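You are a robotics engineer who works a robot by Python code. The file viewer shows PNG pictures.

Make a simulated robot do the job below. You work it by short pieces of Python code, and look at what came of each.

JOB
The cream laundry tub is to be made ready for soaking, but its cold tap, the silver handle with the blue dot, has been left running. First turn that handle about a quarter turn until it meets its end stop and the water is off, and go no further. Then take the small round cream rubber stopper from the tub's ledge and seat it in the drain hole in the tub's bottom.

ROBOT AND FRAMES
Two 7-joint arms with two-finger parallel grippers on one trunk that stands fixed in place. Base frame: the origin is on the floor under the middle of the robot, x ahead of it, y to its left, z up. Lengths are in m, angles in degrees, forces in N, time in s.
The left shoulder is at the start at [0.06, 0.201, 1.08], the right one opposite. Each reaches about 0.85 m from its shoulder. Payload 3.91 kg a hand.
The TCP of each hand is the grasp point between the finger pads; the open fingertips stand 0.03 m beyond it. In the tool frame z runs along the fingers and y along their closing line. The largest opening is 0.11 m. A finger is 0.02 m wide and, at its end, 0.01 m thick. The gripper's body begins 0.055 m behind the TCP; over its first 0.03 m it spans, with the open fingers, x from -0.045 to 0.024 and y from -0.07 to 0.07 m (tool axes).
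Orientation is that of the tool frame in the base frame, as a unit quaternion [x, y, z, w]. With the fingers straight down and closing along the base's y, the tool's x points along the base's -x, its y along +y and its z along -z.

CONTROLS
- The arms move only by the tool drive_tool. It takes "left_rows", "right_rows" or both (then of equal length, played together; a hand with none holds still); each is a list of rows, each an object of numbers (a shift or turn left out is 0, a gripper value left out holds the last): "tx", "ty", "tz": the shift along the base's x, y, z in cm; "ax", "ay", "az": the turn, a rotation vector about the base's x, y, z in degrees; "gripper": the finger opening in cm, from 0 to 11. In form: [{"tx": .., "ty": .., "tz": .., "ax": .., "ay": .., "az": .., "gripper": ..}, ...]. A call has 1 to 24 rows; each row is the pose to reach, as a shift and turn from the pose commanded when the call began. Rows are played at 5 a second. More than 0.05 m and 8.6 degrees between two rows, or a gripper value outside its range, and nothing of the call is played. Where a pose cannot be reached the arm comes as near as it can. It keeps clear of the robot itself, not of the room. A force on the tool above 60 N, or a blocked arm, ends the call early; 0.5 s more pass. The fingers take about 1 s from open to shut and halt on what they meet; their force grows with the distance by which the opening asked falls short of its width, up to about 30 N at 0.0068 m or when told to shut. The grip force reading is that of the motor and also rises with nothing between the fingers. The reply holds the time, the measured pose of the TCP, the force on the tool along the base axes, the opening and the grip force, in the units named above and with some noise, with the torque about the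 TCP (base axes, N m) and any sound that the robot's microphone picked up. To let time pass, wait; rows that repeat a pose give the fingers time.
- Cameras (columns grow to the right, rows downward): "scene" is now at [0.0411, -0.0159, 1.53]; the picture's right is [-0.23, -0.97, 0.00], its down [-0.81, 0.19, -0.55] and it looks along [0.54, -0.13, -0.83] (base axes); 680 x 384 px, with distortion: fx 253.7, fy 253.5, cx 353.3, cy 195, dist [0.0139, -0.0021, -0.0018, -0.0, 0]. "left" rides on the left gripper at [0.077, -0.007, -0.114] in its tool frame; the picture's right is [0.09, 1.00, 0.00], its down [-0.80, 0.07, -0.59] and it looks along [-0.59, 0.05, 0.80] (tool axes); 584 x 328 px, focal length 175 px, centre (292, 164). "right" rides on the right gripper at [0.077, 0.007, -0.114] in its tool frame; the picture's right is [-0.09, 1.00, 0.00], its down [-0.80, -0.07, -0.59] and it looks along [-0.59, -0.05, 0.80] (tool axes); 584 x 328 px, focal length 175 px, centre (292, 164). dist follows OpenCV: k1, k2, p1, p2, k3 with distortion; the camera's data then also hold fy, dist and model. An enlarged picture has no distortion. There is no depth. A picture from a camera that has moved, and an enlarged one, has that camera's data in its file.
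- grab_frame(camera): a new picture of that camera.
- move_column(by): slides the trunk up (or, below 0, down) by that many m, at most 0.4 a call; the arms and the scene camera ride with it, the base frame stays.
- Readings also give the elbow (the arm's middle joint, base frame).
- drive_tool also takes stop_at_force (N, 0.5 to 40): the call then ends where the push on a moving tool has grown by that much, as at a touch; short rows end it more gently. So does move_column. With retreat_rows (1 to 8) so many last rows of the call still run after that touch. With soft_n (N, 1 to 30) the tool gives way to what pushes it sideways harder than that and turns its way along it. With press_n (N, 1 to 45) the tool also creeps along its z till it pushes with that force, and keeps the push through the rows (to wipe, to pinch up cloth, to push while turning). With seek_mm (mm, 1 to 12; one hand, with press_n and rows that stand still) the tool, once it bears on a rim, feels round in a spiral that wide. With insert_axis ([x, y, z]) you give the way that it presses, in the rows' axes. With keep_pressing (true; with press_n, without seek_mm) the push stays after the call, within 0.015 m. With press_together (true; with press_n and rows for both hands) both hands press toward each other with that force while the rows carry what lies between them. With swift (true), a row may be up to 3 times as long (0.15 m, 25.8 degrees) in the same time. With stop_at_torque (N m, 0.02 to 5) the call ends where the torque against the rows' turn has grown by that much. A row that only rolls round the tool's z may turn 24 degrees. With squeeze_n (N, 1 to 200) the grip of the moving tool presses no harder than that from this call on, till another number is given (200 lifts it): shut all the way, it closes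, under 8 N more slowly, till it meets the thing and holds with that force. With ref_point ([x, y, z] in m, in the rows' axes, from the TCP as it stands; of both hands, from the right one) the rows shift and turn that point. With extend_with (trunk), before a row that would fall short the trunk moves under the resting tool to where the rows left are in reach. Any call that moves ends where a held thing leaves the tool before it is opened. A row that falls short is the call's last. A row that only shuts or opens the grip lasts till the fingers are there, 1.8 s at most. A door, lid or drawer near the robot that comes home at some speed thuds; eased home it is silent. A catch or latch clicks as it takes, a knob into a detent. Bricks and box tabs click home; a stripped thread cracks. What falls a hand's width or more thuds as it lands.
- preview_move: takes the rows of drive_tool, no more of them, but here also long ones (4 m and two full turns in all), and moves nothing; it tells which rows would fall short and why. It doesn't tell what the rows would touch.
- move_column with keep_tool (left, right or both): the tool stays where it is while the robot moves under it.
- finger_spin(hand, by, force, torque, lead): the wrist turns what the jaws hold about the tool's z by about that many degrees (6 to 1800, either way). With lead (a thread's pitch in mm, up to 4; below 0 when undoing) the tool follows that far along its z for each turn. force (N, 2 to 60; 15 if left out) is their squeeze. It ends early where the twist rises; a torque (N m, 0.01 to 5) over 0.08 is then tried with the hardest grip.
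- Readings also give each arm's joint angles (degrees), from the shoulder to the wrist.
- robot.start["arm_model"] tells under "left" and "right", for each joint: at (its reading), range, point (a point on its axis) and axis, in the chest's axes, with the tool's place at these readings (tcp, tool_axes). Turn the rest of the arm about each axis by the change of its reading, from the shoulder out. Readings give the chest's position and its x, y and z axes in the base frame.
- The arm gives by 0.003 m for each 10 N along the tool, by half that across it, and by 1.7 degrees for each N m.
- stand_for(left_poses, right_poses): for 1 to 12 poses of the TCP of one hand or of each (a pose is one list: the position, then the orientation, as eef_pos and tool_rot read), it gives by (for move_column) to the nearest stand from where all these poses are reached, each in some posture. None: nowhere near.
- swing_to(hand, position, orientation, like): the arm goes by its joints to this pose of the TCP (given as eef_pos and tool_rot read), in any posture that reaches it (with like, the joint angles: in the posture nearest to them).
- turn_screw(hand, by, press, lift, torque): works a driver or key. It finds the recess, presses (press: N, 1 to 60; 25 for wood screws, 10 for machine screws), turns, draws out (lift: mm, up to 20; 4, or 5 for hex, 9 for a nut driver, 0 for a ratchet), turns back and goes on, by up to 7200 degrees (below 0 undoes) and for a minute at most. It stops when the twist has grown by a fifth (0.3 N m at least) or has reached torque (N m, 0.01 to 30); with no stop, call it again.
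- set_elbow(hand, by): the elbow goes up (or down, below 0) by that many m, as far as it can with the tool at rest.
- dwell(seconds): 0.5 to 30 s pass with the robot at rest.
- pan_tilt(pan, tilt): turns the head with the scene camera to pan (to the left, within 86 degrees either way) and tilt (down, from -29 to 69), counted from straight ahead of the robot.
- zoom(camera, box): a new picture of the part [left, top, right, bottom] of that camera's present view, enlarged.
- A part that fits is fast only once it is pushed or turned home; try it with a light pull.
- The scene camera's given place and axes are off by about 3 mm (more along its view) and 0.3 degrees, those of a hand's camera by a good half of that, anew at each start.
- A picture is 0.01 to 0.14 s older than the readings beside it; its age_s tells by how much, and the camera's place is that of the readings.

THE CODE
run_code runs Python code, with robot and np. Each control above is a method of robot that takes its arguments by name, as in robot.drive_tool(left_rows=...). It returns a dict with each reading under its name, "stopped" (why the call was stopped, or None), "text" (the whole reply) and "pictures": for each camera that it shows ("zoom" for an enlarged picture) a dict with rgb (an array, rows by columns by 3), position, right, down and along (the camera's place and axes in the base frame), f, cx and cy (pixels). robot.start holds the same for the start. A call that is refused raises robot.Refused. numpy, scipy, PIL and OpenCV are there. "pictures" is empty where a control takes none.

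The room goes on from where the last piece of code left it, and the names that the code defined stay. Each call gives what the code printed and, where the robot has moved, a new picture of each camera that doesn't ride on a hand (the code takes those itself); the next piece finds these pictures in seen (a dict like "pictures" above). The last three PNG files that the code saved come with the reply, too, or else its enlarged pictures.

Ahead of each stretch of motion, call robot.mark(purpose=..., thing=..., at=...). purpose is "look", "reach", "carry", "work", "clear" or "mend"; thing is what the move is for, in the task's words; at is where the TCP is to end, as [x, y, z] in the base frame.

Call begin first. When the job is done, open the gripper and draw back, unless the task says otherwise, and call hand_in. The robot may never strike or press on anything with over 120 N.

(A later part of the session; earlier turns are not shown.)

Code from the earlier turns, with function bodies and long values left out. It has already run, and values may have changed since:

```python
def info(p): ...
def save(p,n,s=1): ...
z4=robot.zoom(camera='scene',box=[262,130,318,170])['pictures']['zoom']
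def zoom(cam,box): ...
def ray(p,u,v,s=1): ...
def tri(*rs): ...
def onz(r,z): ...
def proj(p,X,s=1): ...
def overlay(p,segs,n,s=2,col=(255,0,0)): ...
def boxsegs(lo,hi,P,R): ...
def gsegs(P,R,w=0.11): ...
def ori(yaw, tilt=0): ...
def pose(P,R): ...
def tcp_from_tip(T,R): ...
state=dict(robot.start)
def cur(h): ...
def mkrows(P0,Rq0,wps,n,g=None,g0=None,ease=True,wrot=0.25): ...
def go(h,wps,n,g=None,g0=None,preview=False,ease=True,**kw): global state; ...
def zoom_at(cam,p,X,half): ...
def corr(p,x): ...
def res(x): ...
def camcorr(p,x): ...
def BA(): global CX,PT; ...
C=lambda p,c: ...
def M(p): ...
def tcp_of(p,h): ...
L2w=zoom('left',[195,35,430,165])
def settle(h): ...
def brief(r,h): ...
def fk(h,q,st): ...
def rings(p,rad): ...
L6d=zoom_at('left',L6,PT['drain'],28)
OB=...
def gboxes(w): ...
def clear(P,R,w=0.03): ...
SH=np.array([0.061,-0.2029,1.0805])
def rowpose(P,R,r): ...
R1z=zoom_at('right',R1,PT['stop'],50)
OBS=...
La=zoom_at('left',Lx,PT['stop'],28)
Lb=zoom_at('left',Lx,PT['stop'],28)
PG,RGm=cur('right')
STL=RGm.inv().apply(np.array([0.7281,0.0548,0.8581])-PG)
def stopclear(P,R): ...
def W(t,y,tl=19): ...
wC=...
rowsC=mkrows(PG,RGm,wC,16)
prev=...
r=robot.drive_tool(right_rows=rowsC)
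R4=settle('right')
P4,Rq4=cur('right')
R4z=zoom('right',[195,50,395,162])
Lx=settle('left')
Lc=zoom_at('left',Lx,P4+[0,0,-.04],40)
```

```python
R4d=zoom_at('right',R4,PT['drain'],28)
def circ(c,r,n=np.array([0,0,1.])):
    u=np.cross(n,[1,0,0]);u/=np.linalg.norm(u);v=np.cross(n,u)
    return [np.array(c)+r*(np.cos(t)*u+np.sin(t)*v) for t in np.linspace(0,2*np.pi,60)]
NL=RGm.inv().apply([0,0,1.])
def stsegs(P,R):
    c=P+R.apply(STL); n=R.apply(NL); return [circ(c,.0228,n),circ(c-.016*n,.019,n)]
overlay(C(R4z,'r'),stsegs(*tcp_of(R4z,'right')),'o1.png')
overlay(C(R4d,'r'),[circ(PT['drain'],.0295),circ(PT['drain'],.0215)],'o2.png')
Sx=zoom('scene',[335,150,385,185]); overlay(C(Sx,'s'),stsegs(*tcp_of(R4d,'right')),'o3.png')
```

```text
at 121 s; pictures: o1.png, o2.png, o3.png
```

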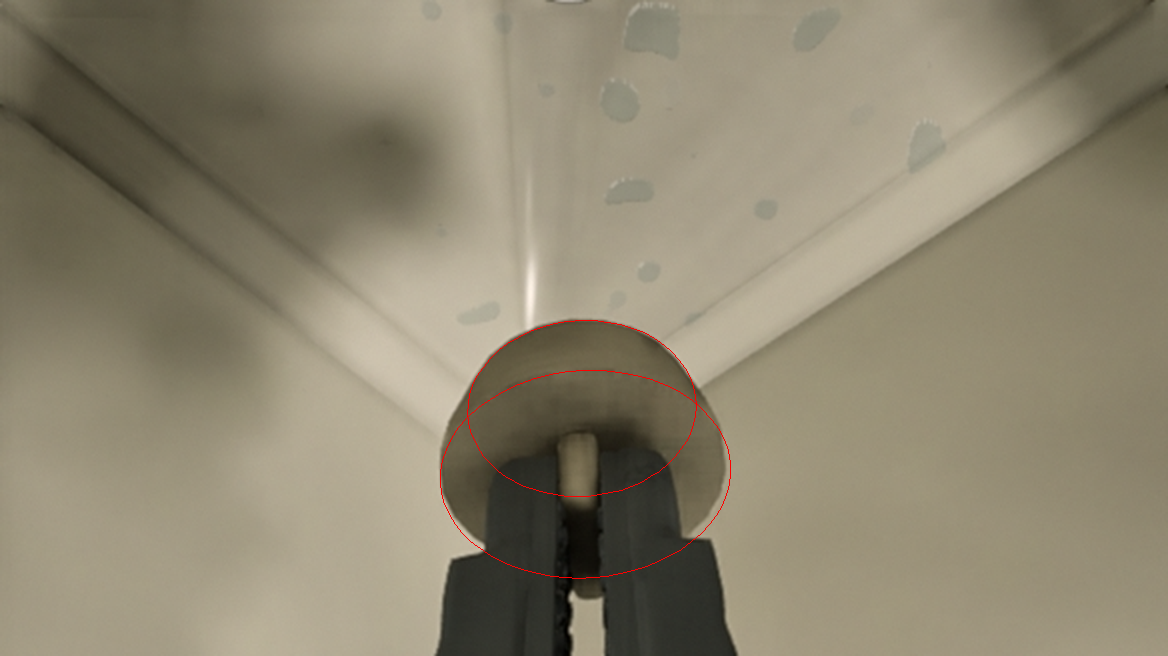

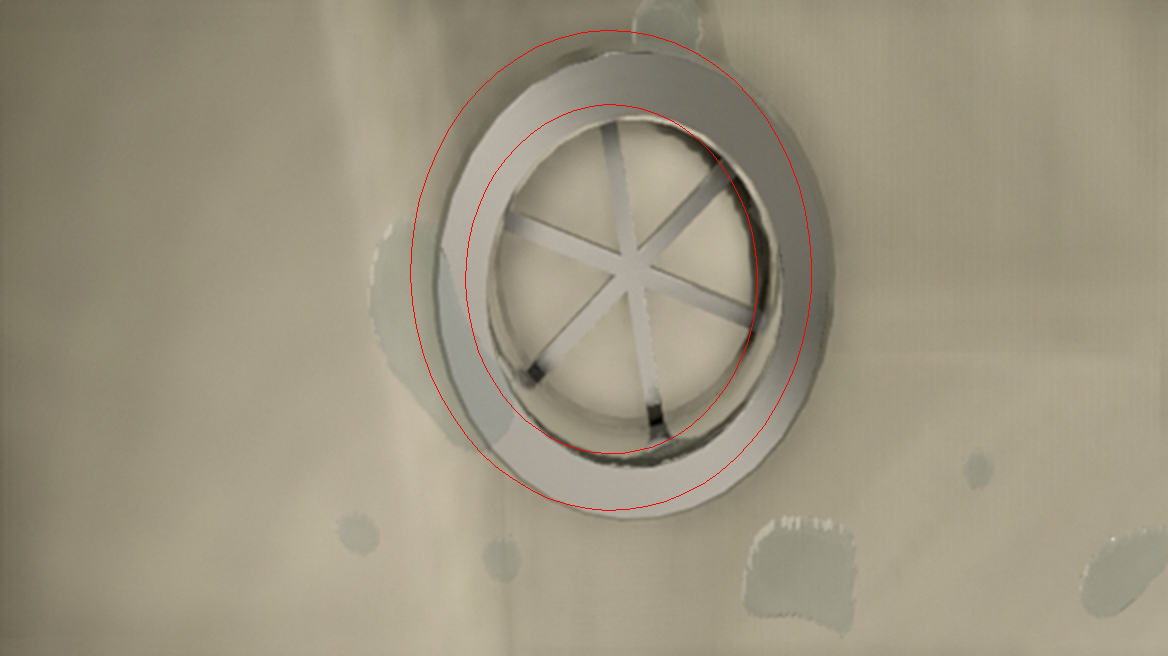

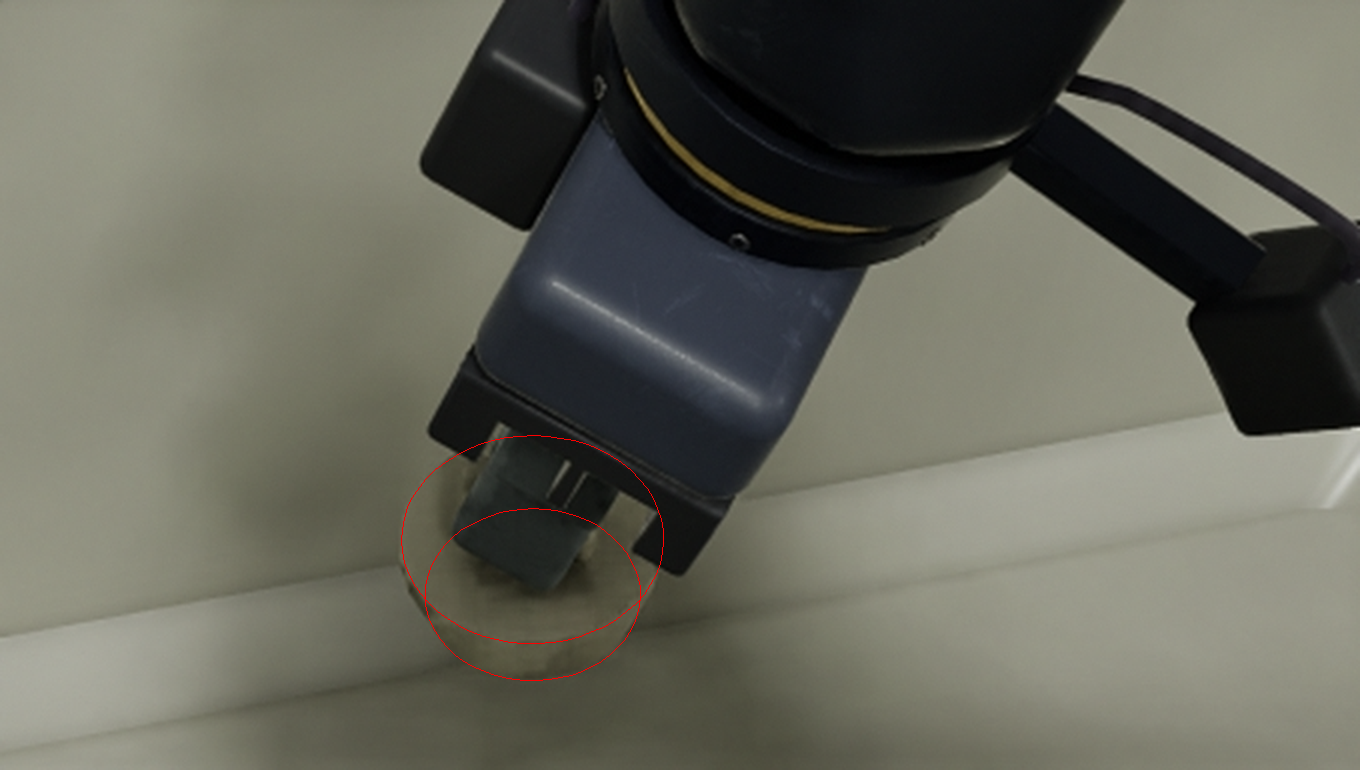

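```python
def fitcirc(p,c,uvs,z):
    X=np.array([onz(ray(C(p,c),*uv,2),z) for uv in uvs])[:,:2]
    A=np.c_[2*X,np.ones(len(X))]; s=np.linalg.lstsq(A,(X**2).sum(1),rcond=None)[0]
    return s[:2].round(4),np.sqrt(s[2]+s[:2]@s[:2]).round(4)
uv4=[(636,53),(438,290),(632,518),(832,283),(497,117),(772,452),(494,452),(775,118)]
for z in (.508,.513,.518): print(z,fitcirc(R4d,'r',uv4,z))
c=fitcirc(R4d,'r',uv4,.515)[0]
OBS+=[('drain','r',R4d,tuple(proj(C(R4d,'r'),[*c,.515],2)))]; BA()
DR=np.r_[fitcirc(R4d,'r',uv4,PT['drain'][2])[0],PT['drain'][2]]
def rimclear():
    p,_=fk('right',state['right_joint angles'],state); pts=np.linspace(p[5],p[3],100)
    d=np.hypot(pts[:,0]-.43,pts[:,2]-.843); return round(float(d.min()),4),round(float(d.argmin()*.00312),3)
RD_=ori(54,19.2)
robot.mark(purpose='carry',thing='rubber stopper',at=[float(x) for x in (DR+[0,0,.005]-RD_.apply(STL)).round(4)])
r=robot.move_column(by=-0.09); state.update(r); brief(r,'right')
settle('right')
r=go('right',[(DR+[0,0,0.062]-RD_.apply(STL),RD_)],6)
print('rim',rimclear())
R5=settle('right'); P5,Rq5=cur('right'); print('stopper',P5+Rq5.apply(STL),Rq5.apply(NL))
R5z=zoom('right',[195,50,395,162]); overlay(C(R5z,'r'),[circ(DR,.029)]+stsegs(*tcp_of(R5z,'right')),'o1.png'); save(R5z,'R5z.png',2)
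```

```text
0.508 (array([ 0.6264, -0.1513]), np.float64(0.0295))
0.513 (array([ 0.6253, -0.1527]), np.float64(0.0291))
0.518 (array([ 0.6244, -0.154 ]), np.float64(0.0287))
s [-0.17  0.22 -0.04] [-0.6  2.8  2.5]
l [-0.17  0.07 -0.03] [0.2 1.5 2.8]
r [-0.21 -0.09 -0.26] [-1.   1.2  0.8]
tip [0.0094 0.0296] rms 0.93 max 2.9 53
blue [0.6636 0.0976 0.9138] [0.2 0.2 0.8]
red [0.5564 0.0979 0.9132] [0.4 0.4 0.9]
drain [ 0.6252 -0.1541  0.517 ] [0.5 0.5 1.5]
stop [0.7277 0.0539 0.8583] [0.7 0.3 1.4]
cap [0.8018 0.0589 1.0558] [6.8 0.6 3.6]
tabfar [0.7378 0.0542 0.8742] [0.7 0.3 1.2]
tabnear [0.7164 0.0545 0.8741] [1.  0.4 2.4]
None {'time': 122.5, 'right_eef_pos': [0.6216, -0.1633, 0.7], 'right_tool_rot': [-0.447, 0.879, 0.074, 0.147], 'right_contact_force': [-0.1, 0.2, 0.6], 'right_moment': [-0.03, -0.02, 0.01], 'right_grip_width': 0.0049, 'right_grip_force': 30.3, 'right_joint angles': [7.8, 65.1, 4.5, 71.3, -13.8, 32.7, -51.3], 'right_elbow': [0.3627, -0.2897, 1.1081]}
time: 124.3
left_eef_pos: [0.5283, 0.2796, 1.0404]
left_tool_rot: [0.132, 0.991, -0.001, -0.001]
left_contact_force: [0.2, -0.4, -1.0]
left_moment: [0.01, 0.0, 0.01]
left_grip_width: 0.0449
left_grip_force: 0.0
left_joint angles: [-2.2, 27.5, -0.6, 68.1, -19.8, 85.4, -11.7]
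left_elbow: [0.2145, 0.2986, 1.2724]
right_eef_pos: [0.6224, -0.162, 0.6075]
right_tool_rot: [-0.447, 0.878, 0.078, 0.149]
right_contact_force: [-0.1, -0.3, -1.4]
right_moment: [-0.01, 0.03, 0.02]
right_grip_width: 0.0049
right_grip_force: 30.6
right_joint angles: [11.2, 77.8, 5.0, 63.3, -14.8, 27.9, -54.2]
right_elbow: [0.3826, -0.2882, 1.0361]
right joints allow a turn about the tool's z of: [270.0, -140.0]
trunk travel left (down, up): [-0.434, 0.156]
chest position: [0.003, 0.0011, 0.9896]
chest axes: [[1.0, 0.0, -0.0027], [0.0, 1.0, -0.0001], [0.0027, 0.0001, 1.0]]
head pan, tilt: [-13.2, 56.3]
rim (0.0896, 0.131)
stopper [ 0.62441955 -0.1549089   0.57699848] [-0.0026277  -0.00112834  0.99999591]
at 125 s; pictures: scene, o1.png, R5z.png
```

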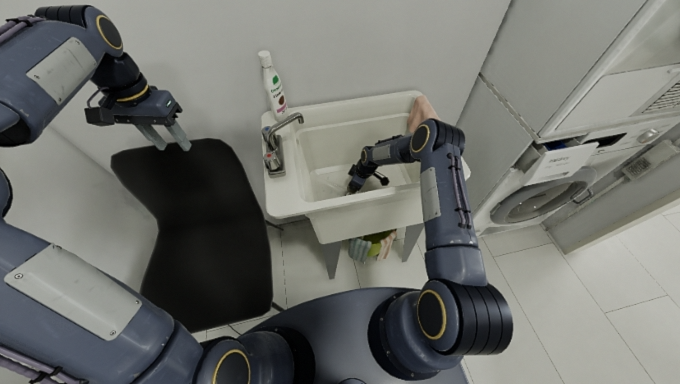

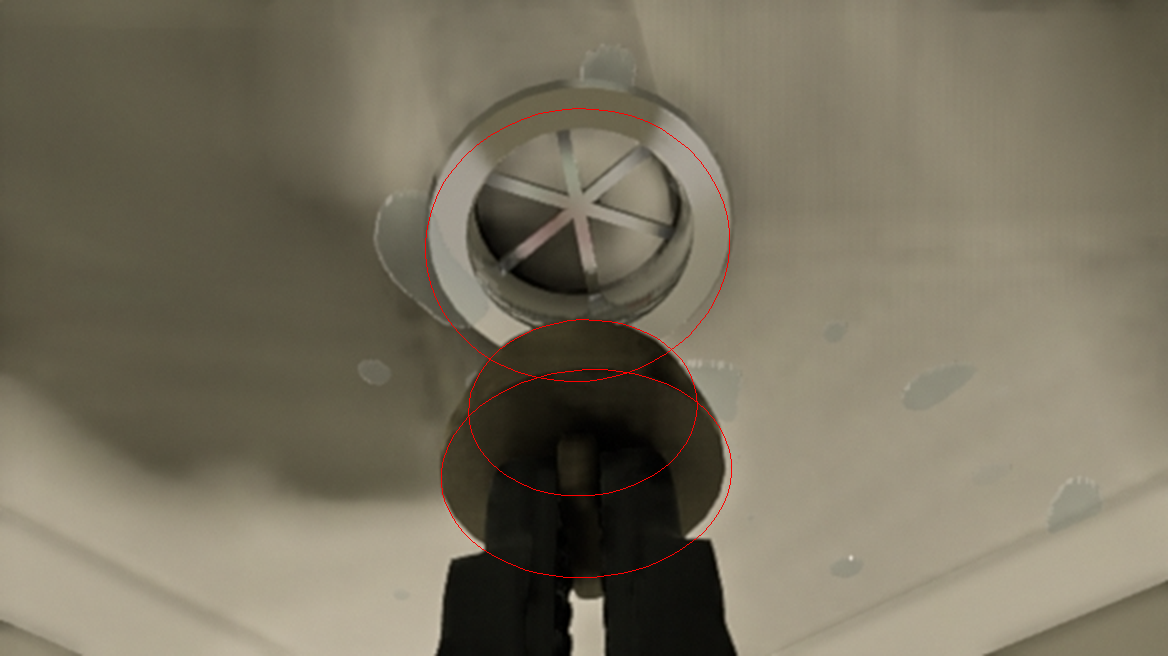

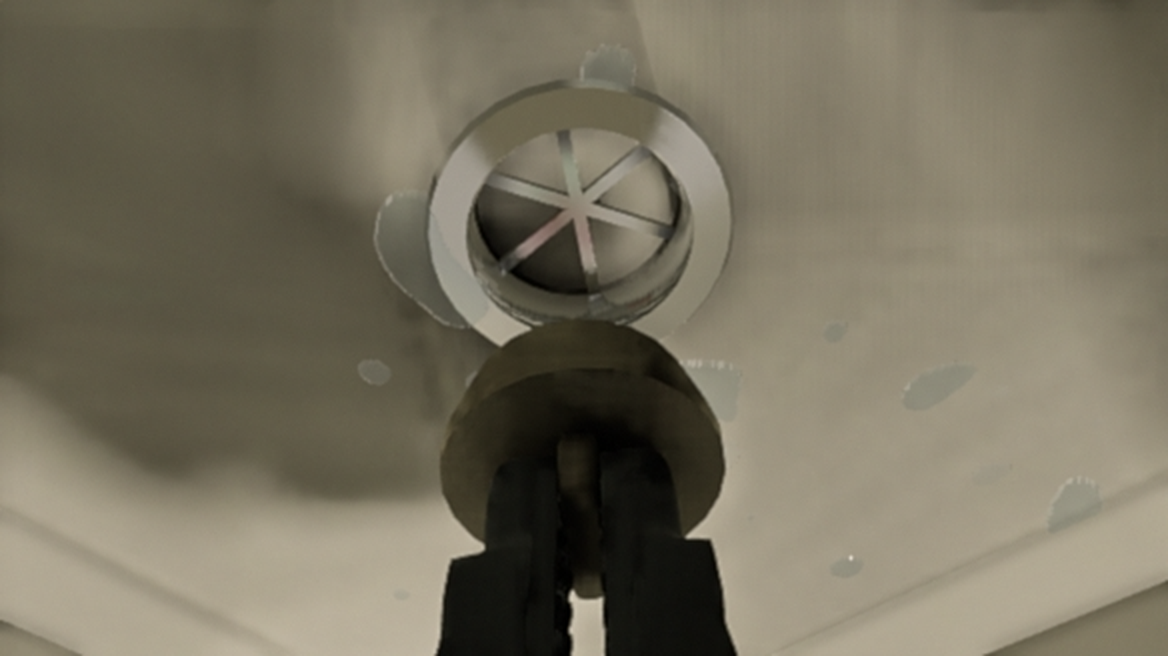

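```python
print('strainer',tri(ray(C(R4d,'r'),632,267,2),ray(C(R5z,'r'),579,207,2)), tri(ray(C(R4d,'r'),632,267,2),ray(C(R5z,'r'),579,207,2),ray(C(L6d,'l'),603,327,2)))
in5=[(578,128),(467,232),(692,228),(498,163),(660,158),(497,301),(665,296)]
in4=[(636,116),(487,292),(783,285),(634,467),(530,168),(740,168),(530,416),(738,414)]
for z in (.506,.509,.512,.515,.518): print(z,fitcirc(R4d,'r',in4,z),fitcirc(R5z,'r',in5,z),fitcirc(L6d,'l',[(555,245),(490,305),(606,430),(676,365),(512,258),(660,413)],z))
Pq,Rq=tcp_of(R5z,'right');c=Pq+Rq.apply(STL);print('stopper pred',c,'fit',fitcirc(R5z,'r',[(580,369),(441,468),(724,462),(480,400),(680,394),(462,521),(700,520)],c[2]))
settle('right');P,R=cur('right');print(P+R.apply(STL))
```

```text
strainer (array([ 0.6262, -0.1513,  0.4943]), [0.0005, 0.0005]) (array([ 0.6252, -0.1547,  0.5027]), [0.001, 0.0023, 0.0027])
0.506 (array([ 0.6268, -0.151 ]), np.float64(0.0223)) (array([ 0.6259, -0.1512]), np.float64(0.0224)) (array([ 0.6283, -0.1606]), np.float64(0.022))
0.509 (array([ 0.6262, -0.1518]), np.float64(0.0221)) (array([ 0.6247, -0.1528]), np.float64(0.022)) (array([ 0.6281, -0.159 ]), np.float64(0.0219))
0.512 (array([ 0.6256, -0.1526]), np.float64(0.0219)) (array([ 0.6235, -0.1543]), np.float64(0.0216)) (array([ 0.6279, -0.1574]), np.float64(0.0218))
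0.515 (array([ 0.625 , -0.1534]), np.float64(0.0217)) (array([ 0.6223, -0.1559]), np.float64(0.0213)) (array([ 0.6277, -0.1557]), np.float64(0.0216))
0.518 (array([ 0.6244, -0.1542]), np.float64(0.0215)) (array([ 0.6211, -0.1575]), np.float64(0.0209)) (array([ 0.6275, -0.1541]), np.float64(0.0215))
stopper pred [ 0.62442362 -0.15493067  0.5770832 ] fit (array([ 0.624 , -0.1564]), np.float64(0.0219))
[ 0.62430252 -0.15491946  0.57717876]
at 129 s; pictures: none, as the robot has not moved
```

```python
print(fitcirc(R1z,'r',[(488,322),(713,325),(603,222),(535,406),(665,403),(515,257),(690,258)],.858))
print(fitcirc(L2w,'l',[(111,215),(185,136),(293,250),(220,331),(133,160),(258,166),(275,305),(140,295)],.858))
for dz in (0,-.001,-.002,-.003): print(dz,fitcirc(R5z,'r',[(580,369),(441,468),(724,462),(480,400),(680,394),(462,521),(700,520)],c[2]+dz))
f=fitcirc(R5z,'r',[(580,369),(441,468),(724,462),(480,400),(680,394),(462,521),(700,520)],c[2]-.0015)[0]
STL=Rq.inv().apply(np.r_[f,c[2]-.0015]-Pq); print(STL)
DR=np.array([0.6243,-0.1533,0.510])
r=go('right',[(DR+[0,0,0.027]-R.apply(STL),R)],3,ease=False,stop_at_force=4)
print('rim',rimclear())
R6=settle('right'); P6,Rq6=cur('right'); print('stopper',P6+Rq6.apply(STL),Rq6.apply(NL))
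R6z=zoom('right',[225,80,365,159]); overlay(C(R6z,'r'),[circ(DR,.0293),circ(DR,.0219)],'o1.png')
im=np.clip((R6z['rgb']/255.)**0.6*255,0,255); save(dict(rgb=im),'R6z.png',2)
```

```text
(array([0.7292, 0.0547]), np.float64(0.0228))
(array([0.7277, 0.0545]), np.float64(0.0229))
0 (array([ 0.624 , -0.1564]), np.float64(0.0219))
-0.001 (array([ 0.6247, -0.1556]), np.float64(0.0221))
-0.002 (array([ 0.6253, -0.1548]), np.float64(0.0223))
-0.003 (array([ 0.6259, -0.154 ]), np.float64(0.0224))
[ 0.00341078 -0.00053757  0.03377085]
time: 134.7
left_eef_pos: [0.5283, 0.2796, 1.0403]
left_tool_rot: [0.132, 0.991, -0.001, -0.001]
left_contact_force: [0.9, 0.2, -0.5]
left_moment: [-0.01, 0.01, 0.01]
left_grip_width: 0.0449
left_grip_force: 0.0
left_joint angles: [-2.2, 27.6, -0.6, 68.1, -19.8, 85.4, -11.7]
left_elbow: [0.2145, 0.2986, 1.2724]
right_eef_pos: [0.6201, -0.1606, 0.5695]
right_tool_rot: [-0.446, 0.879, 0.078, 0.149]
right_contact_force: [0.7, -0.2, 0.8]
right_moment: [0.01, 0.01, 0.03]
right_grip_width: 0.0049
right_grip_force: 30.5
right_joint angles: [12.5, 83.4, 5.2, 59.1, -15.2, 26.5, -55.3]
right_elbow: [0.3882, -0.2824, 1.0042]
right joints allow a turn about the tool's z of: [270.0, -140.0]
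trunk travel left (down, up): [-0.434, 0.156]
chest position: [0.003, 0.0011, 0.9896]
chest axes: [[1.0, 0.0, -0.0027], [0.0, 1.0, -0.0001], [0.0027, 0.0001, 1.0]]
head pan, tilt: [-13.2, 56.3]
rim (0.0668, 0.159)
stopper [ 0.6240117  -0.15276595  0.537373  ] [-2.57535378e-04 -1.66800656e-03  9.99998576e-01]
at 135 s; pictures: scene, o1.png, R6z.png
```

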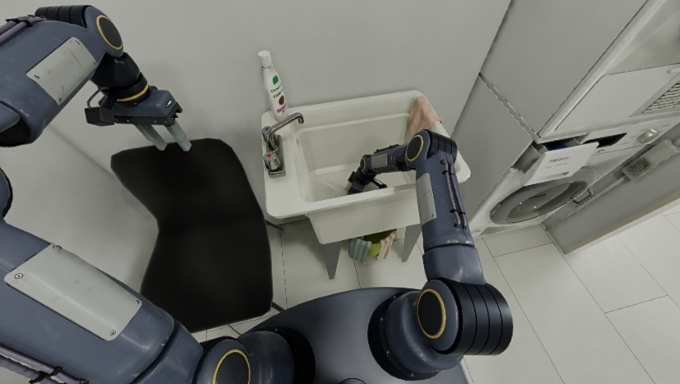

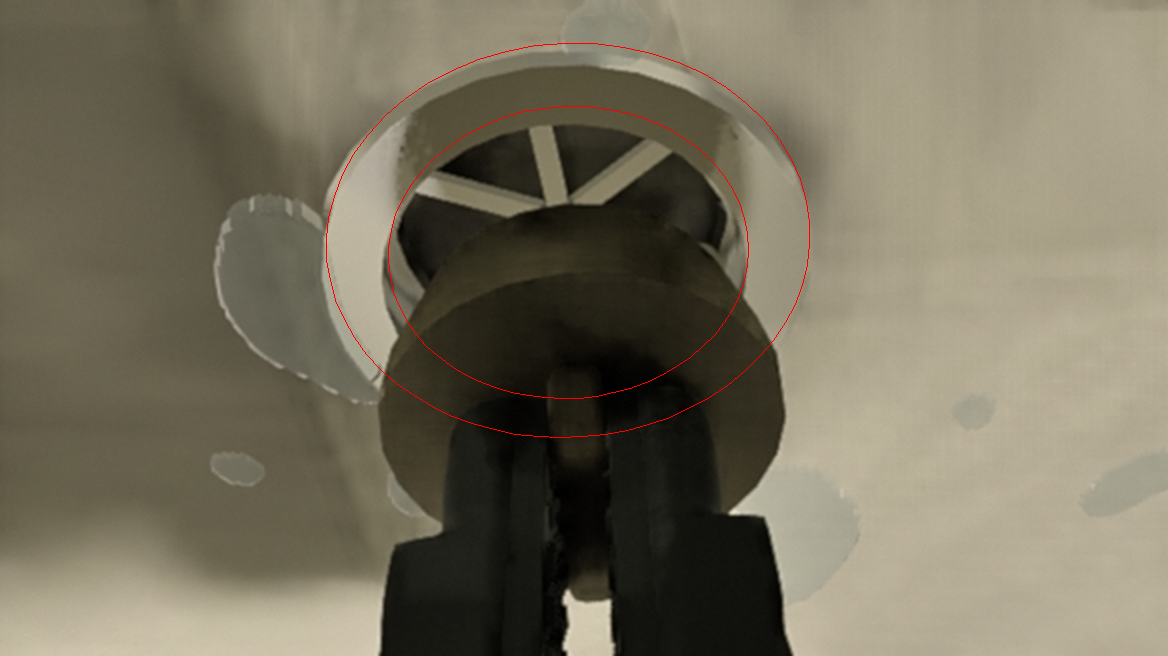

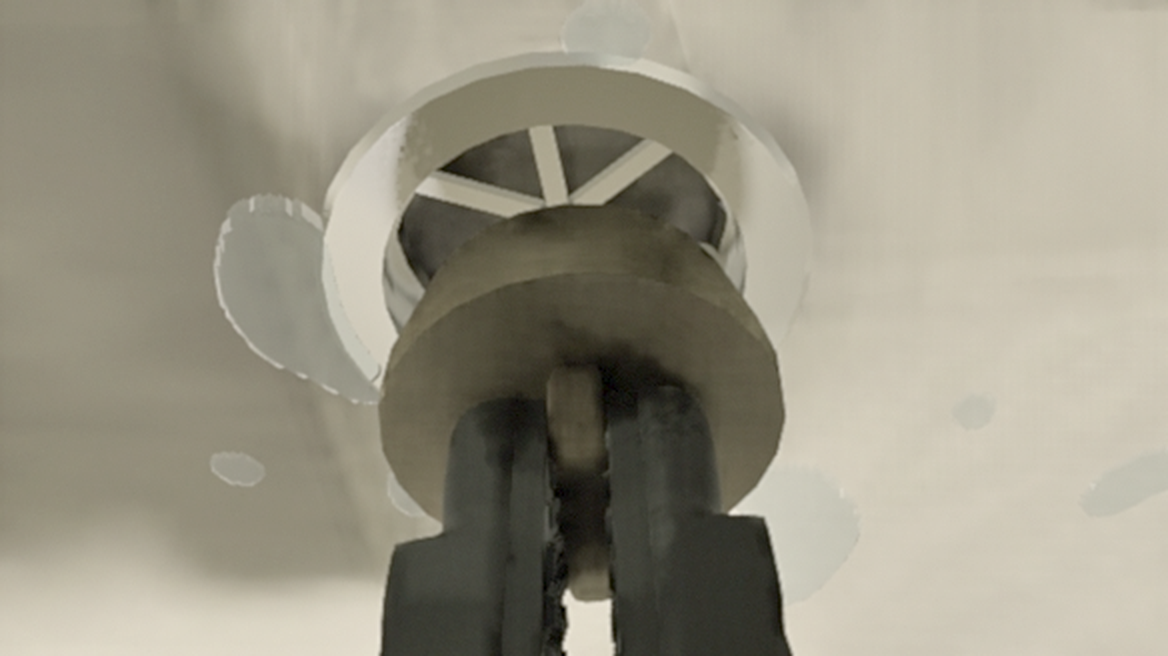

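```python
in6=[(565,124),(384,275),(746,268),(440,168),(690,163),(398,329),(400,212),(731,208)]
for z in (.504,.506,.509,.512,.515): print(z,fitcirc(R4d,'r',in4,z),fitcirc(R5z,'r',in5,z),fitcirc(R6z,'r',in6,z))
r=robot.set_elbow(hand='right',by=0.015); state.update(r); brief(r,'right'); print(r['text'].split('\n')[-1]); print('rim',rimclear())
R7=settle('right'); P7,Rq7=cur('right'); print('stopper',P7+Rq7.apply(STL),Rq7.apply(NL))
R7z=zoom('right',[225,80,365,159])
def gsave(p,n): save(dict(rgb=np.clip((p['rgb']/255.)**0.6*255,0,255)),n,2)
gsave(R7z,'R7z.png')
```

```text
0.504 (array([ 0.6272, -0.1504]), np.float64(0.0224)) (array([ 0.6266, -0.1502]), np.float64(0.0226)) (array([ 0.6294, -0.1477]), np.float64(0.0232))
0.506 (array([ 0.6268, -0.151 ]), np.float64(0.0223)) (array([ 0.6259, -0.1512]), np.float64(0.0224)) (array([ 0.6284, -0.149 ]), np.float64(0.0229))
0.509 (array([ 0.6262, -0.1518]), np.float64(0.0221)) (array([ 0.6247, -0.1528]), np.float64(0.022)) (array([ 0.6268, -0.151 ]), np.float64(0.0224))
0.512 (array([ 0.6256, -0.1526]), np.float64(0.0219)) (array([ 0.6235, -0.1543]), np.float64(0.0216)) (array([ 0.6253, -0.1529]), np.float64(0.022))
0.515 (array([ 0.625 , -0.1534]), np.float64(0.0217)) (array([ 0.6223, -0.1559]), np.float64(0.0213)) (array([ 0.6237, -0.1549]), np.float64(0.0215))
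None {'time': 140.2, 'right_eef_pos': [0.62, -0.1605, 0.5698], 'right_tool_rot': [-0.447, 0.879, 0.078, 0.148], 'right_contact_force': [0.2, -0.5, -0.5], 'right_moment': [-0.04, 0.01, -0.03], 'right_grip_width': 0.0049, 'right_grip_force': 30.0, 'right_joint angles': [6.4, 83.5, -6.8, 59.1, 8.9, 26.1, -70.0], 'right_elbow': [0.3943, -0.25, 1.0147]}
head pan, tilt: [-13.2, 56.3]
rim (0.0729, 0.153)
stopper [ 0.62406509 -0.15267677  0.53753429] [-2.96302666e-04 -1.22107030e-03  9.99999211e-01]
at 141 s; pictures: scene, R7z.png
```

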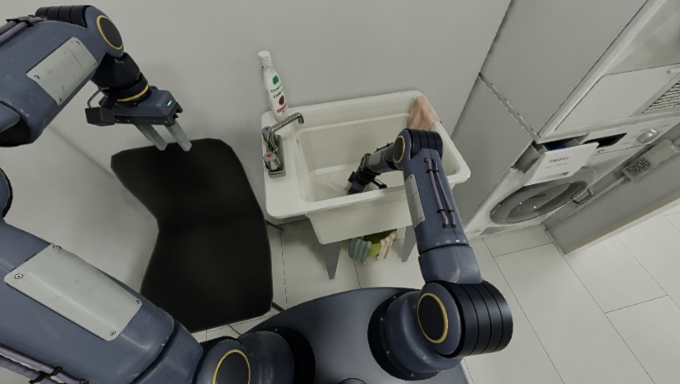

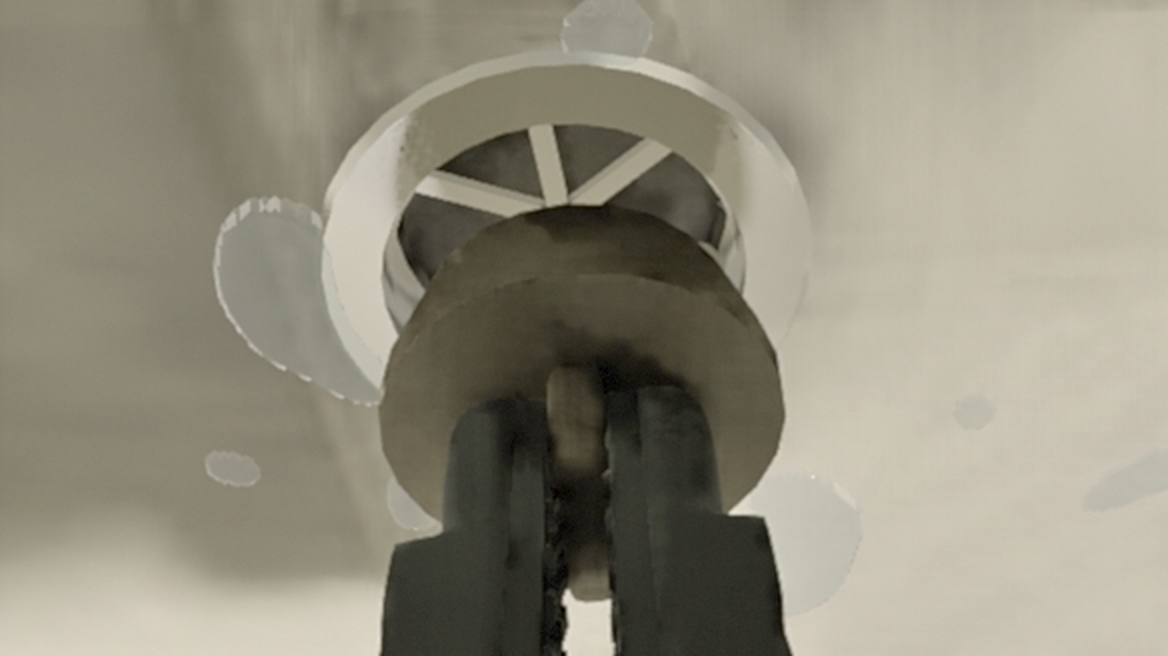

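```python
robot.mark(purpose='carry',thing='rubber stopper',at=[0.6207,-0.1612,0.546])
r=robot.drive_tool(right_rows=[dict(tx=0.07,ty=-0.07,tz=-z) for z in (0.4,0.8,1.1,1.4,1.7,1.95,2.2,2.4,2.6,2.8,3.0,3.2)],stop_at_force=5); state.update(r); brief(r,'right'); print('rim',rimclear())
R8=settle('right'); P8,Rq8=cur('right'); print('stopper',P8+Rq8.apply(STL),Rq8.apply(NL))
R8z=zoom('right',[225,80,365,159]); gsave(R8z,'R8z.png')
```

```text
stopped in row 4 (right hand): the force on the tool changed by as much as was asked; the commanded pose now lies on the row's line, as far along as the tool got {'time': 142.1, 'right_eef_pos': [0.6208, -0.1608, 0.5612], 'right_tool_rot': [-0.447, 0.879, 0.077, 0.147], 'right_contact_force': [-0.9, -0.3, 1.1], 'right_moment': [-0.04, 0.0, -0.02], 'right_grip_width': 0.0049, 'right_grip_force': 30.0, 'right_joint angles': [6.8, 84.7, -6.7, 57.8, 8.7, 26.2, -70.0], 'right_elbow': [0.3935, -0.2492, 1.0064], "right joints allow a turn about the tool's z of": [270.0, -130.0]}
rim (0.0688, 0.159)
stopper [ 0.62474406 -0.15299237  0.52909497] [-7.63123200e-04  6.50325204e-04  9.99999497e-01]
at 142 s; pictures: scene, R8z.png
```

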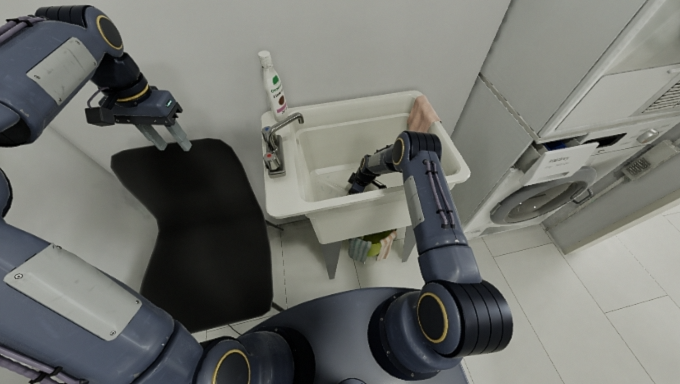

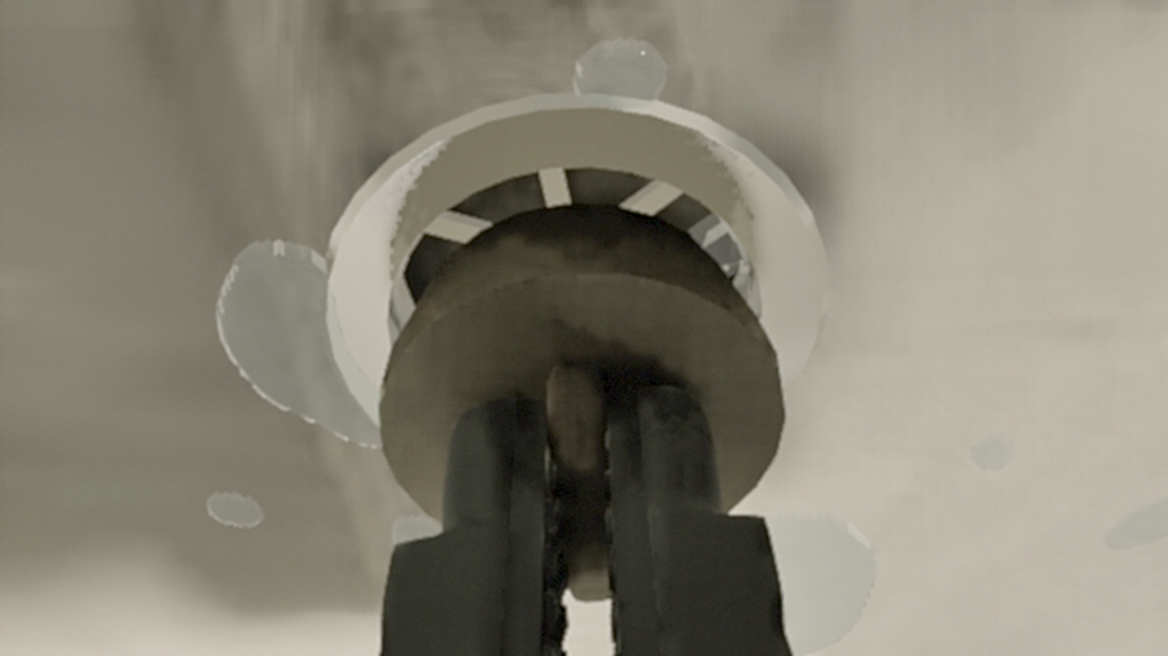

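```python
in8=[(575,167),(388,315),(761,312),(445,213),(700,203),(408,255),(742,248),(500,180),(650,178)]
bot=[(585,205),(497,223),(465,245),(690,236),(660,219),(440,272),(720,268),(540,209),(625,208)]
for z in (.511,.513,.515): print(z,fitcirc(R8z,'r',in8,z),fitcirc(R8z,'r',bot,z))
top=[(585,273),(380,415),(785,412),(440,314),(725,308),(415,500),(755,490)]
for z in (.526,.528,.530,.532): print(z,fitcirc(R8z,'r',top,z))
print('bottom on ledge',[ (z,fitcirc(z4,'s',[(615,415),(650,432),(690,436),(740,423),(775,397)],z)) for z in (.838,.842,.846)], fitcirc(z4,'s',[(556,305),(803,305),(680,394),(690,216),(760,366),(585,255)],.858))
```

```text
0.511 (array([ 0.6255, -0.1524]), np.float64(0.0221)) (array([ 0.6261, -0.1509]), np.float64(0.0189))
0.513 (array([ 0.6244, -0.1538]), np.float64(0.0217)) (array([ 0.625 , -0.1523]), np.float64(0.0187))
0.515 (array([ 0.6233, -0.1552]), np.float64(0.0214)) (array([ 0.6238, -0.1538]), np.float64(0.0183))
0.526 (array([ 0.6267, -0.1502]), np.float64(0.0231))
0.528 (array([ 0.6254, -0.1518]), np.float64(0.0227))
0.53 (array([ 0.6242, -0.1534]), np.float64(0.0223))
0.532 (array([ 0.623, -0.155]), np.float64(0.022))
bottom on ledge [(0.838, (array([0.7323, 0.0549]), np.float64(0.0186))), (0.842, (array([0.7284, 0.0544]), np.float64(0.0186))), (0.846, (array([0.7243, 0.054 ]), np.float64(0.0185)))] (array([0.7282, 0.0539]), np.float64(0.0232))
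at 142 s; pictures: none, as the robot has not moved
```

```python
r=robot.drive_tool(right_rows=[dict(tx=-0.07,ty=-0.16,tz=-z) for z in (-0.03,0.15,0.35,0.55,0.75,0.95,1.15,1.35,1.55,1.75,1.95)],stop_at_force=6); state.update(r); brief(r,'right'); print('rim',rimclear())
R9=settle('right'); P9,Rq9=cur('right'); print('stopper',P9+Rq9.apply(STL),Rq9.apply(NL))
R9z=zoom('right',[225,80,365,159]); gsave(R9z,'R9z.png')
```

```text
stopped in row 7 (right hand): the force on the tool changed by as much as was asked; the commanded pose now lies on the row's line, as far along as the tool got {'time': 148.4, 'right_eef_pos': [0.6196, -0.1619, 0.555], 'right_tool_rot': [-0.446, 0.879, 0.078, 0.146], 'right_contact_force': [-2.3, -0.5, 0.0], 'right_moment': [-0.01, 0.09, 0.02], 'right_grip_width': 0.0049, 'right_grip_force': 29.4, 'right_joint angles': [7.4, 85.5, -6.5, 56.9, 8.5, 26.3, -70.3], 'right_elbow': [0.3942, -0.2486, 1.0014], "right joints allow a turn about the tool's z of": [270.0, -130.0]}
rim (0.0654, 0.162)
stopper [ 0.62254483 -0.15568828  0.52285888] [2.23936630e-03 8.00543487e-04 9.99997172e-01]
at 149 s; pictures: scene, R9z.png
```

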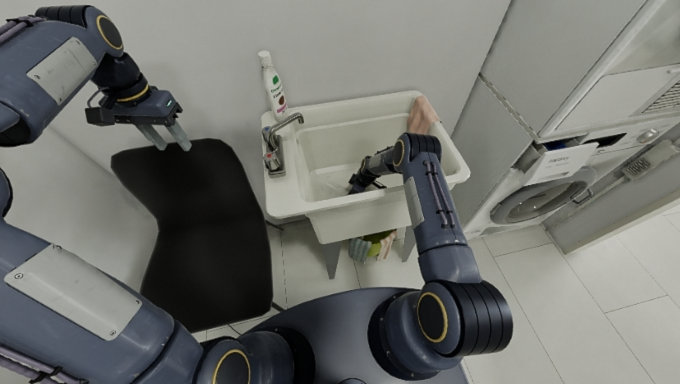

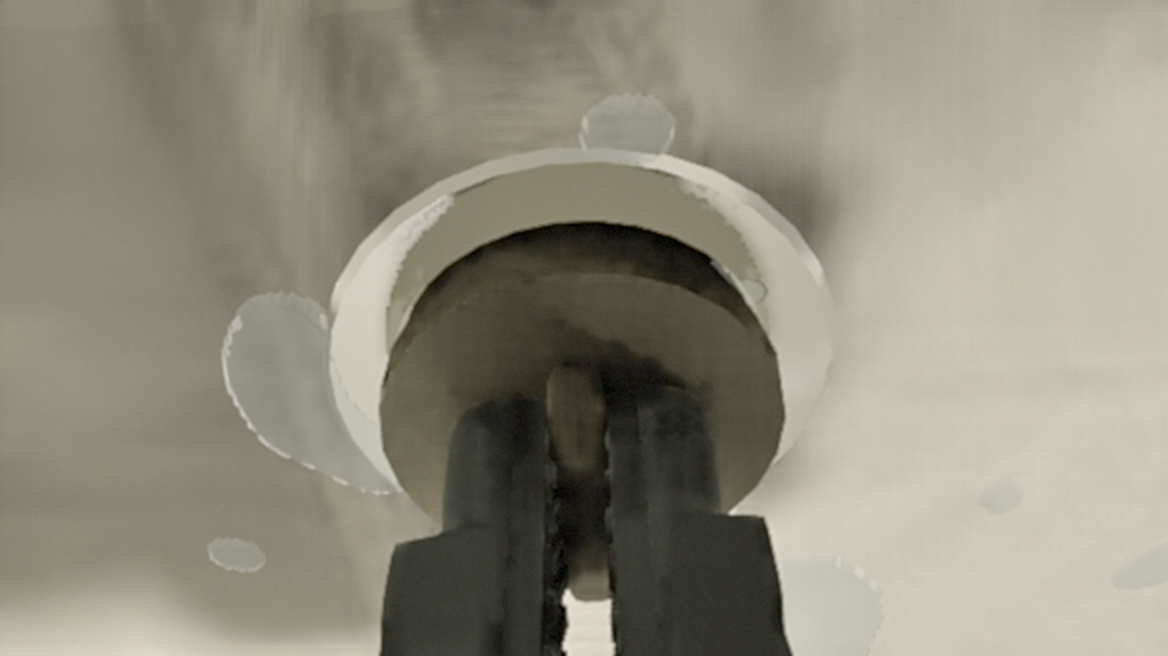

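```python
out9=[(590,148),(330,350),(833,335),(400,207),(770,213),(360,450),(800,432)]
for z in (.510,.512): print(z,fitcirc(R9z,'r',out9,z))
print(fitcirc(R9z,'r',top,.5215))
robot.mark(purpose='work',thing='rubber stopper',at=[0.6192,-0.162,0.551])
r=robot.drive_tool(right_rows=[dict(tx=-0.04,ty=-0.01)]*6,press_n=18,insert_axis=[0,0,-1]); state.update(r); print(r['text']); print('rim',rimclear())
R10=settle('right'); P10,Rq10=cur('right'); print('stopper',P10+Rq10.apply(STL),Rq10.apply(NL))
R10z=zoom('right',[225,80,365,159]); gsave(R10z,'R10z.png')
```

```text
0.51 (array([ 0.6243, -0.1534]), np.float64(0.0298))
0.512 (array([ 0.6232, -0.1549]), np.float64(0.0293))
(array([ 0.6235, -0.1543]), np.float64(0.0228))
time: 150.2
left_eef_pos: [0.5289, 0.2795, 1.0416]
left_tool_rot: [0.131, 0.991, -0.001, -0.001]
left_contact_force: [-0.9, -0.6, 0.2]
left_mean force: [-0.01, 0.06, -0.27]
left_moment: [0.02, 0.04, -0.02]
left_grip_width: 0.0449
left_grip_force: 0.0
left_joint angles: [-2.2, 27.8, -0.6, 67.9, -19.8, 85.4, -11.7]
left_elbow: [0.2212, 0.2971, 1.2727]
right_eef_pos: [0.6196, -0.1626, 0.5549]
right_tool_rot: [-0.447, 0.879, 0.08, 0.144]
right_contact_force: [-8.7, -0.9, 17.3]
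right_mean force: [-9.24, -1.64, 17.76]
right_moment: [0.05, 0.23, 0.06]
right_grip_width: 0.0049
right_grip_force: 30.2
right_joint angles: [7.7, 86.0, -6.3, 55.9, 8.4, 27.3, -70.5]
right_elbow: [0.3955, -0.2509, 0.9961]
right joints allow a turn about the tool's z of: [270.0, -130.0]
trunk travel left (down, up): [-0.434, 0.156]
chest position: [0.001, 0.0003, 0.9894]
chest axes: [[1.0, 0.0, -0.0009], [0.0, 1.0, -0.0004], [0.0009, 0.0004, 1.0]]
head pan, tilt: [-13.2, 56.3]
rim (0.0634, 0.165)
stopper [ 0.622249   -0.15514172  0.52245563] [ 0.00688107 -0.00492568  0.99996419]
at 151 s; pictures: scene, R10z.png
```

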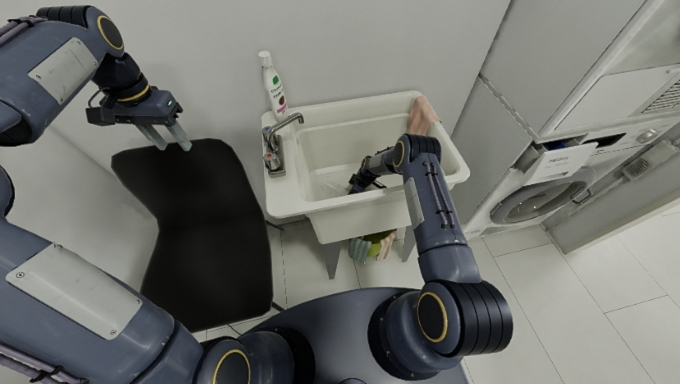

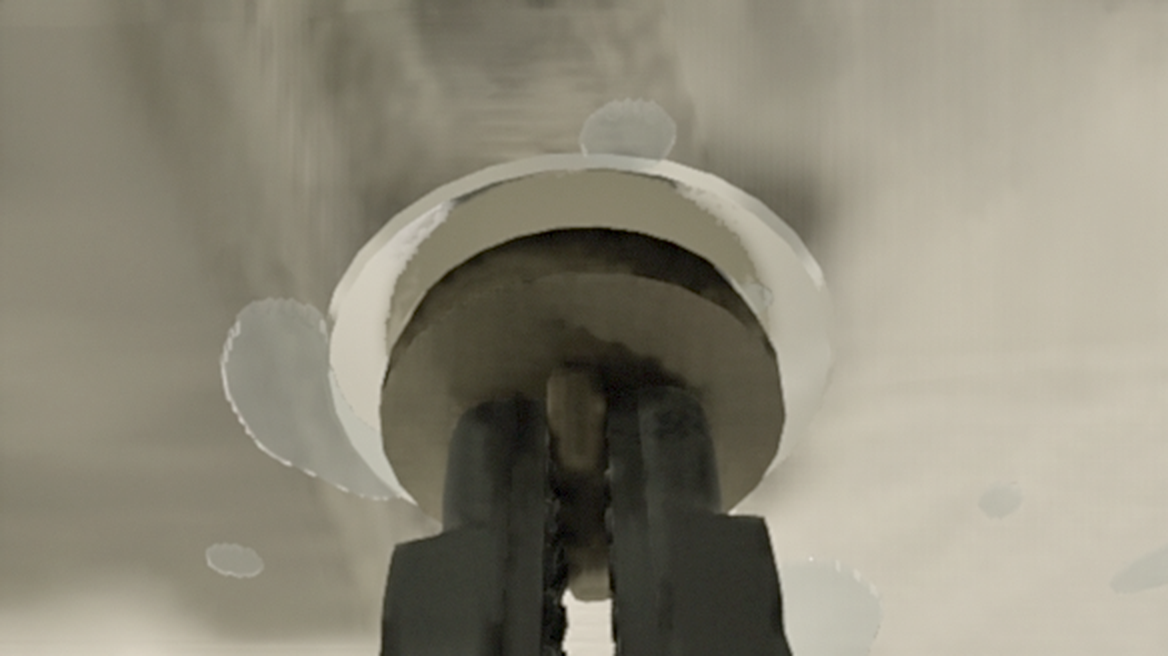

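```python
r=robot.drive_tool(right_rows=[dict(tx=-0.08,ty=-0.015)]+[dict(tx=-0.17,ty=-0.03)]*6,press_n=20,insert_axis=[0,0,-1]); state.update(r); brief(r,'right'); print(r['text'].split('\n')[-1]); print('rim',rimclear())
R11=settle('right'); P11,Rq11=cur('right'); print('stopper',P11+Rq11.apply(STL),Rq11.apply(NL))
R11z=zoom('right',[225,80,365,159]); gsave(R11z,'R11z.png')
```

```text
None {'time': 156.2, 'right_eef_pos': [0.6195, -0.1627, 0.5547], 'right_tool_rot': [-0.449, 0.878, 0.081, 0.146], 'right_contact_force': [-7.4, -1.4, 19.7], 'right_mean force': [-7.53, -0.24, 19.82], 'right_moment': [0.12, 0.17, 0.09], 'right_grip_width': 0.0049, 'right_grip_force': 29.9, 'right_joint angles': [7.8, 86.0, -6.1, 56.0, 8.3, 27.0, -70.8], 'right_elbow': [0.3934, -0.2533, 0.9984], "right joints allow a turn about the tool's z of": [270.0, -130.0]}
head pan, tilt: [-13.2, 56.3]
rim (0.063, 0.165)
stopper [ 0.622337   -0.15480204  0.52366995] [ 0.00426004 -0.00622372  0.99997156]
at 157 s; pictures: scene, R11z.png
```

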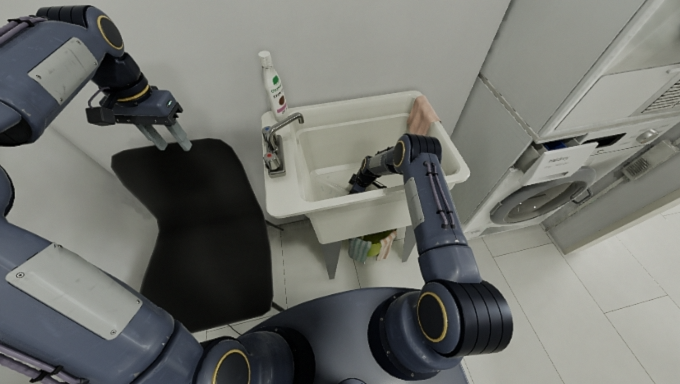

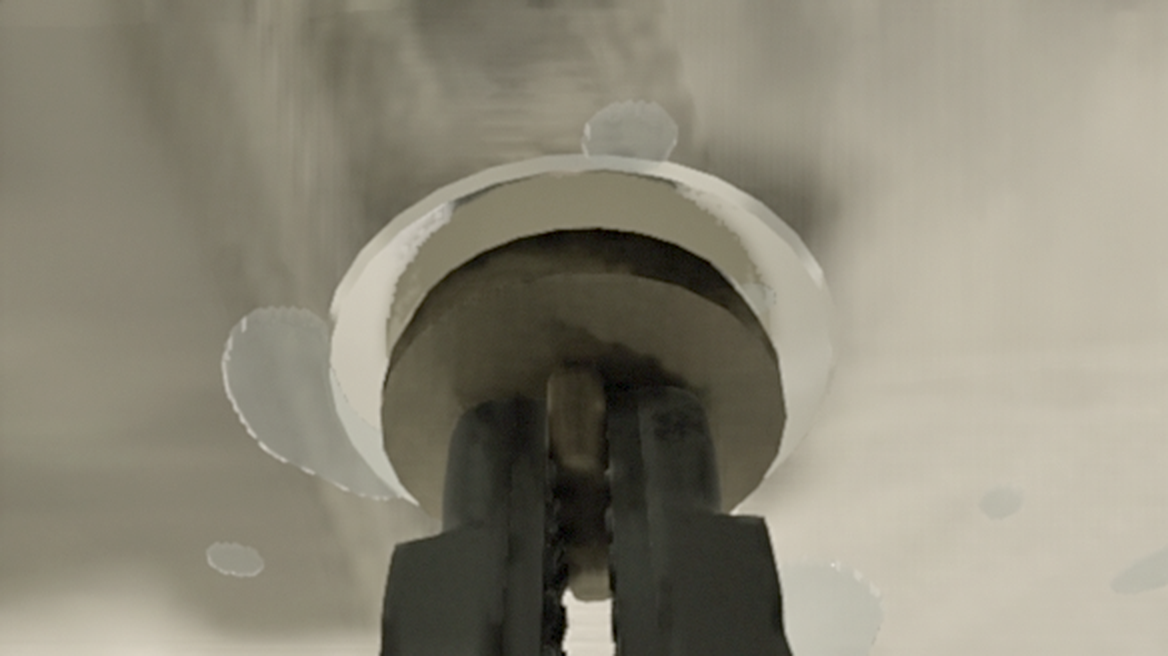

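```python
r=robot.dwell(seconds=0.5); state.update(r); brief(r,'right')
Rz=zoom('right',[250,88,335,136]); save(dict(rgb=np.clip((Rz['rgb']/255.)**0.45*255,0,255)),'Rz.png',2)
```

```text
None {'time': 161.2, 'right_eef_pos': [0.6195, -0.1627, 0.5546], 'right_tool_rot': [-0.449, 0.878, 0.081, 0.147], 'right_contact_force': [-7.7, 0.0, 19.7], 'right_mean force': [-6.97, -0.35, 19.42], 'right_moment': [0.14, 0.13, 0.11], 'right_grip_width': 0.0051, 'right_grip_force': 30.3, 'right_joint angles': [7.8, 86.0, -6.1, 56.0, 8.3, 27.0, -70.8], 'right_elbow': [0.3934, -0.2533, 0.9984]}
at 161 s; pictures: scene, Rz.png
```

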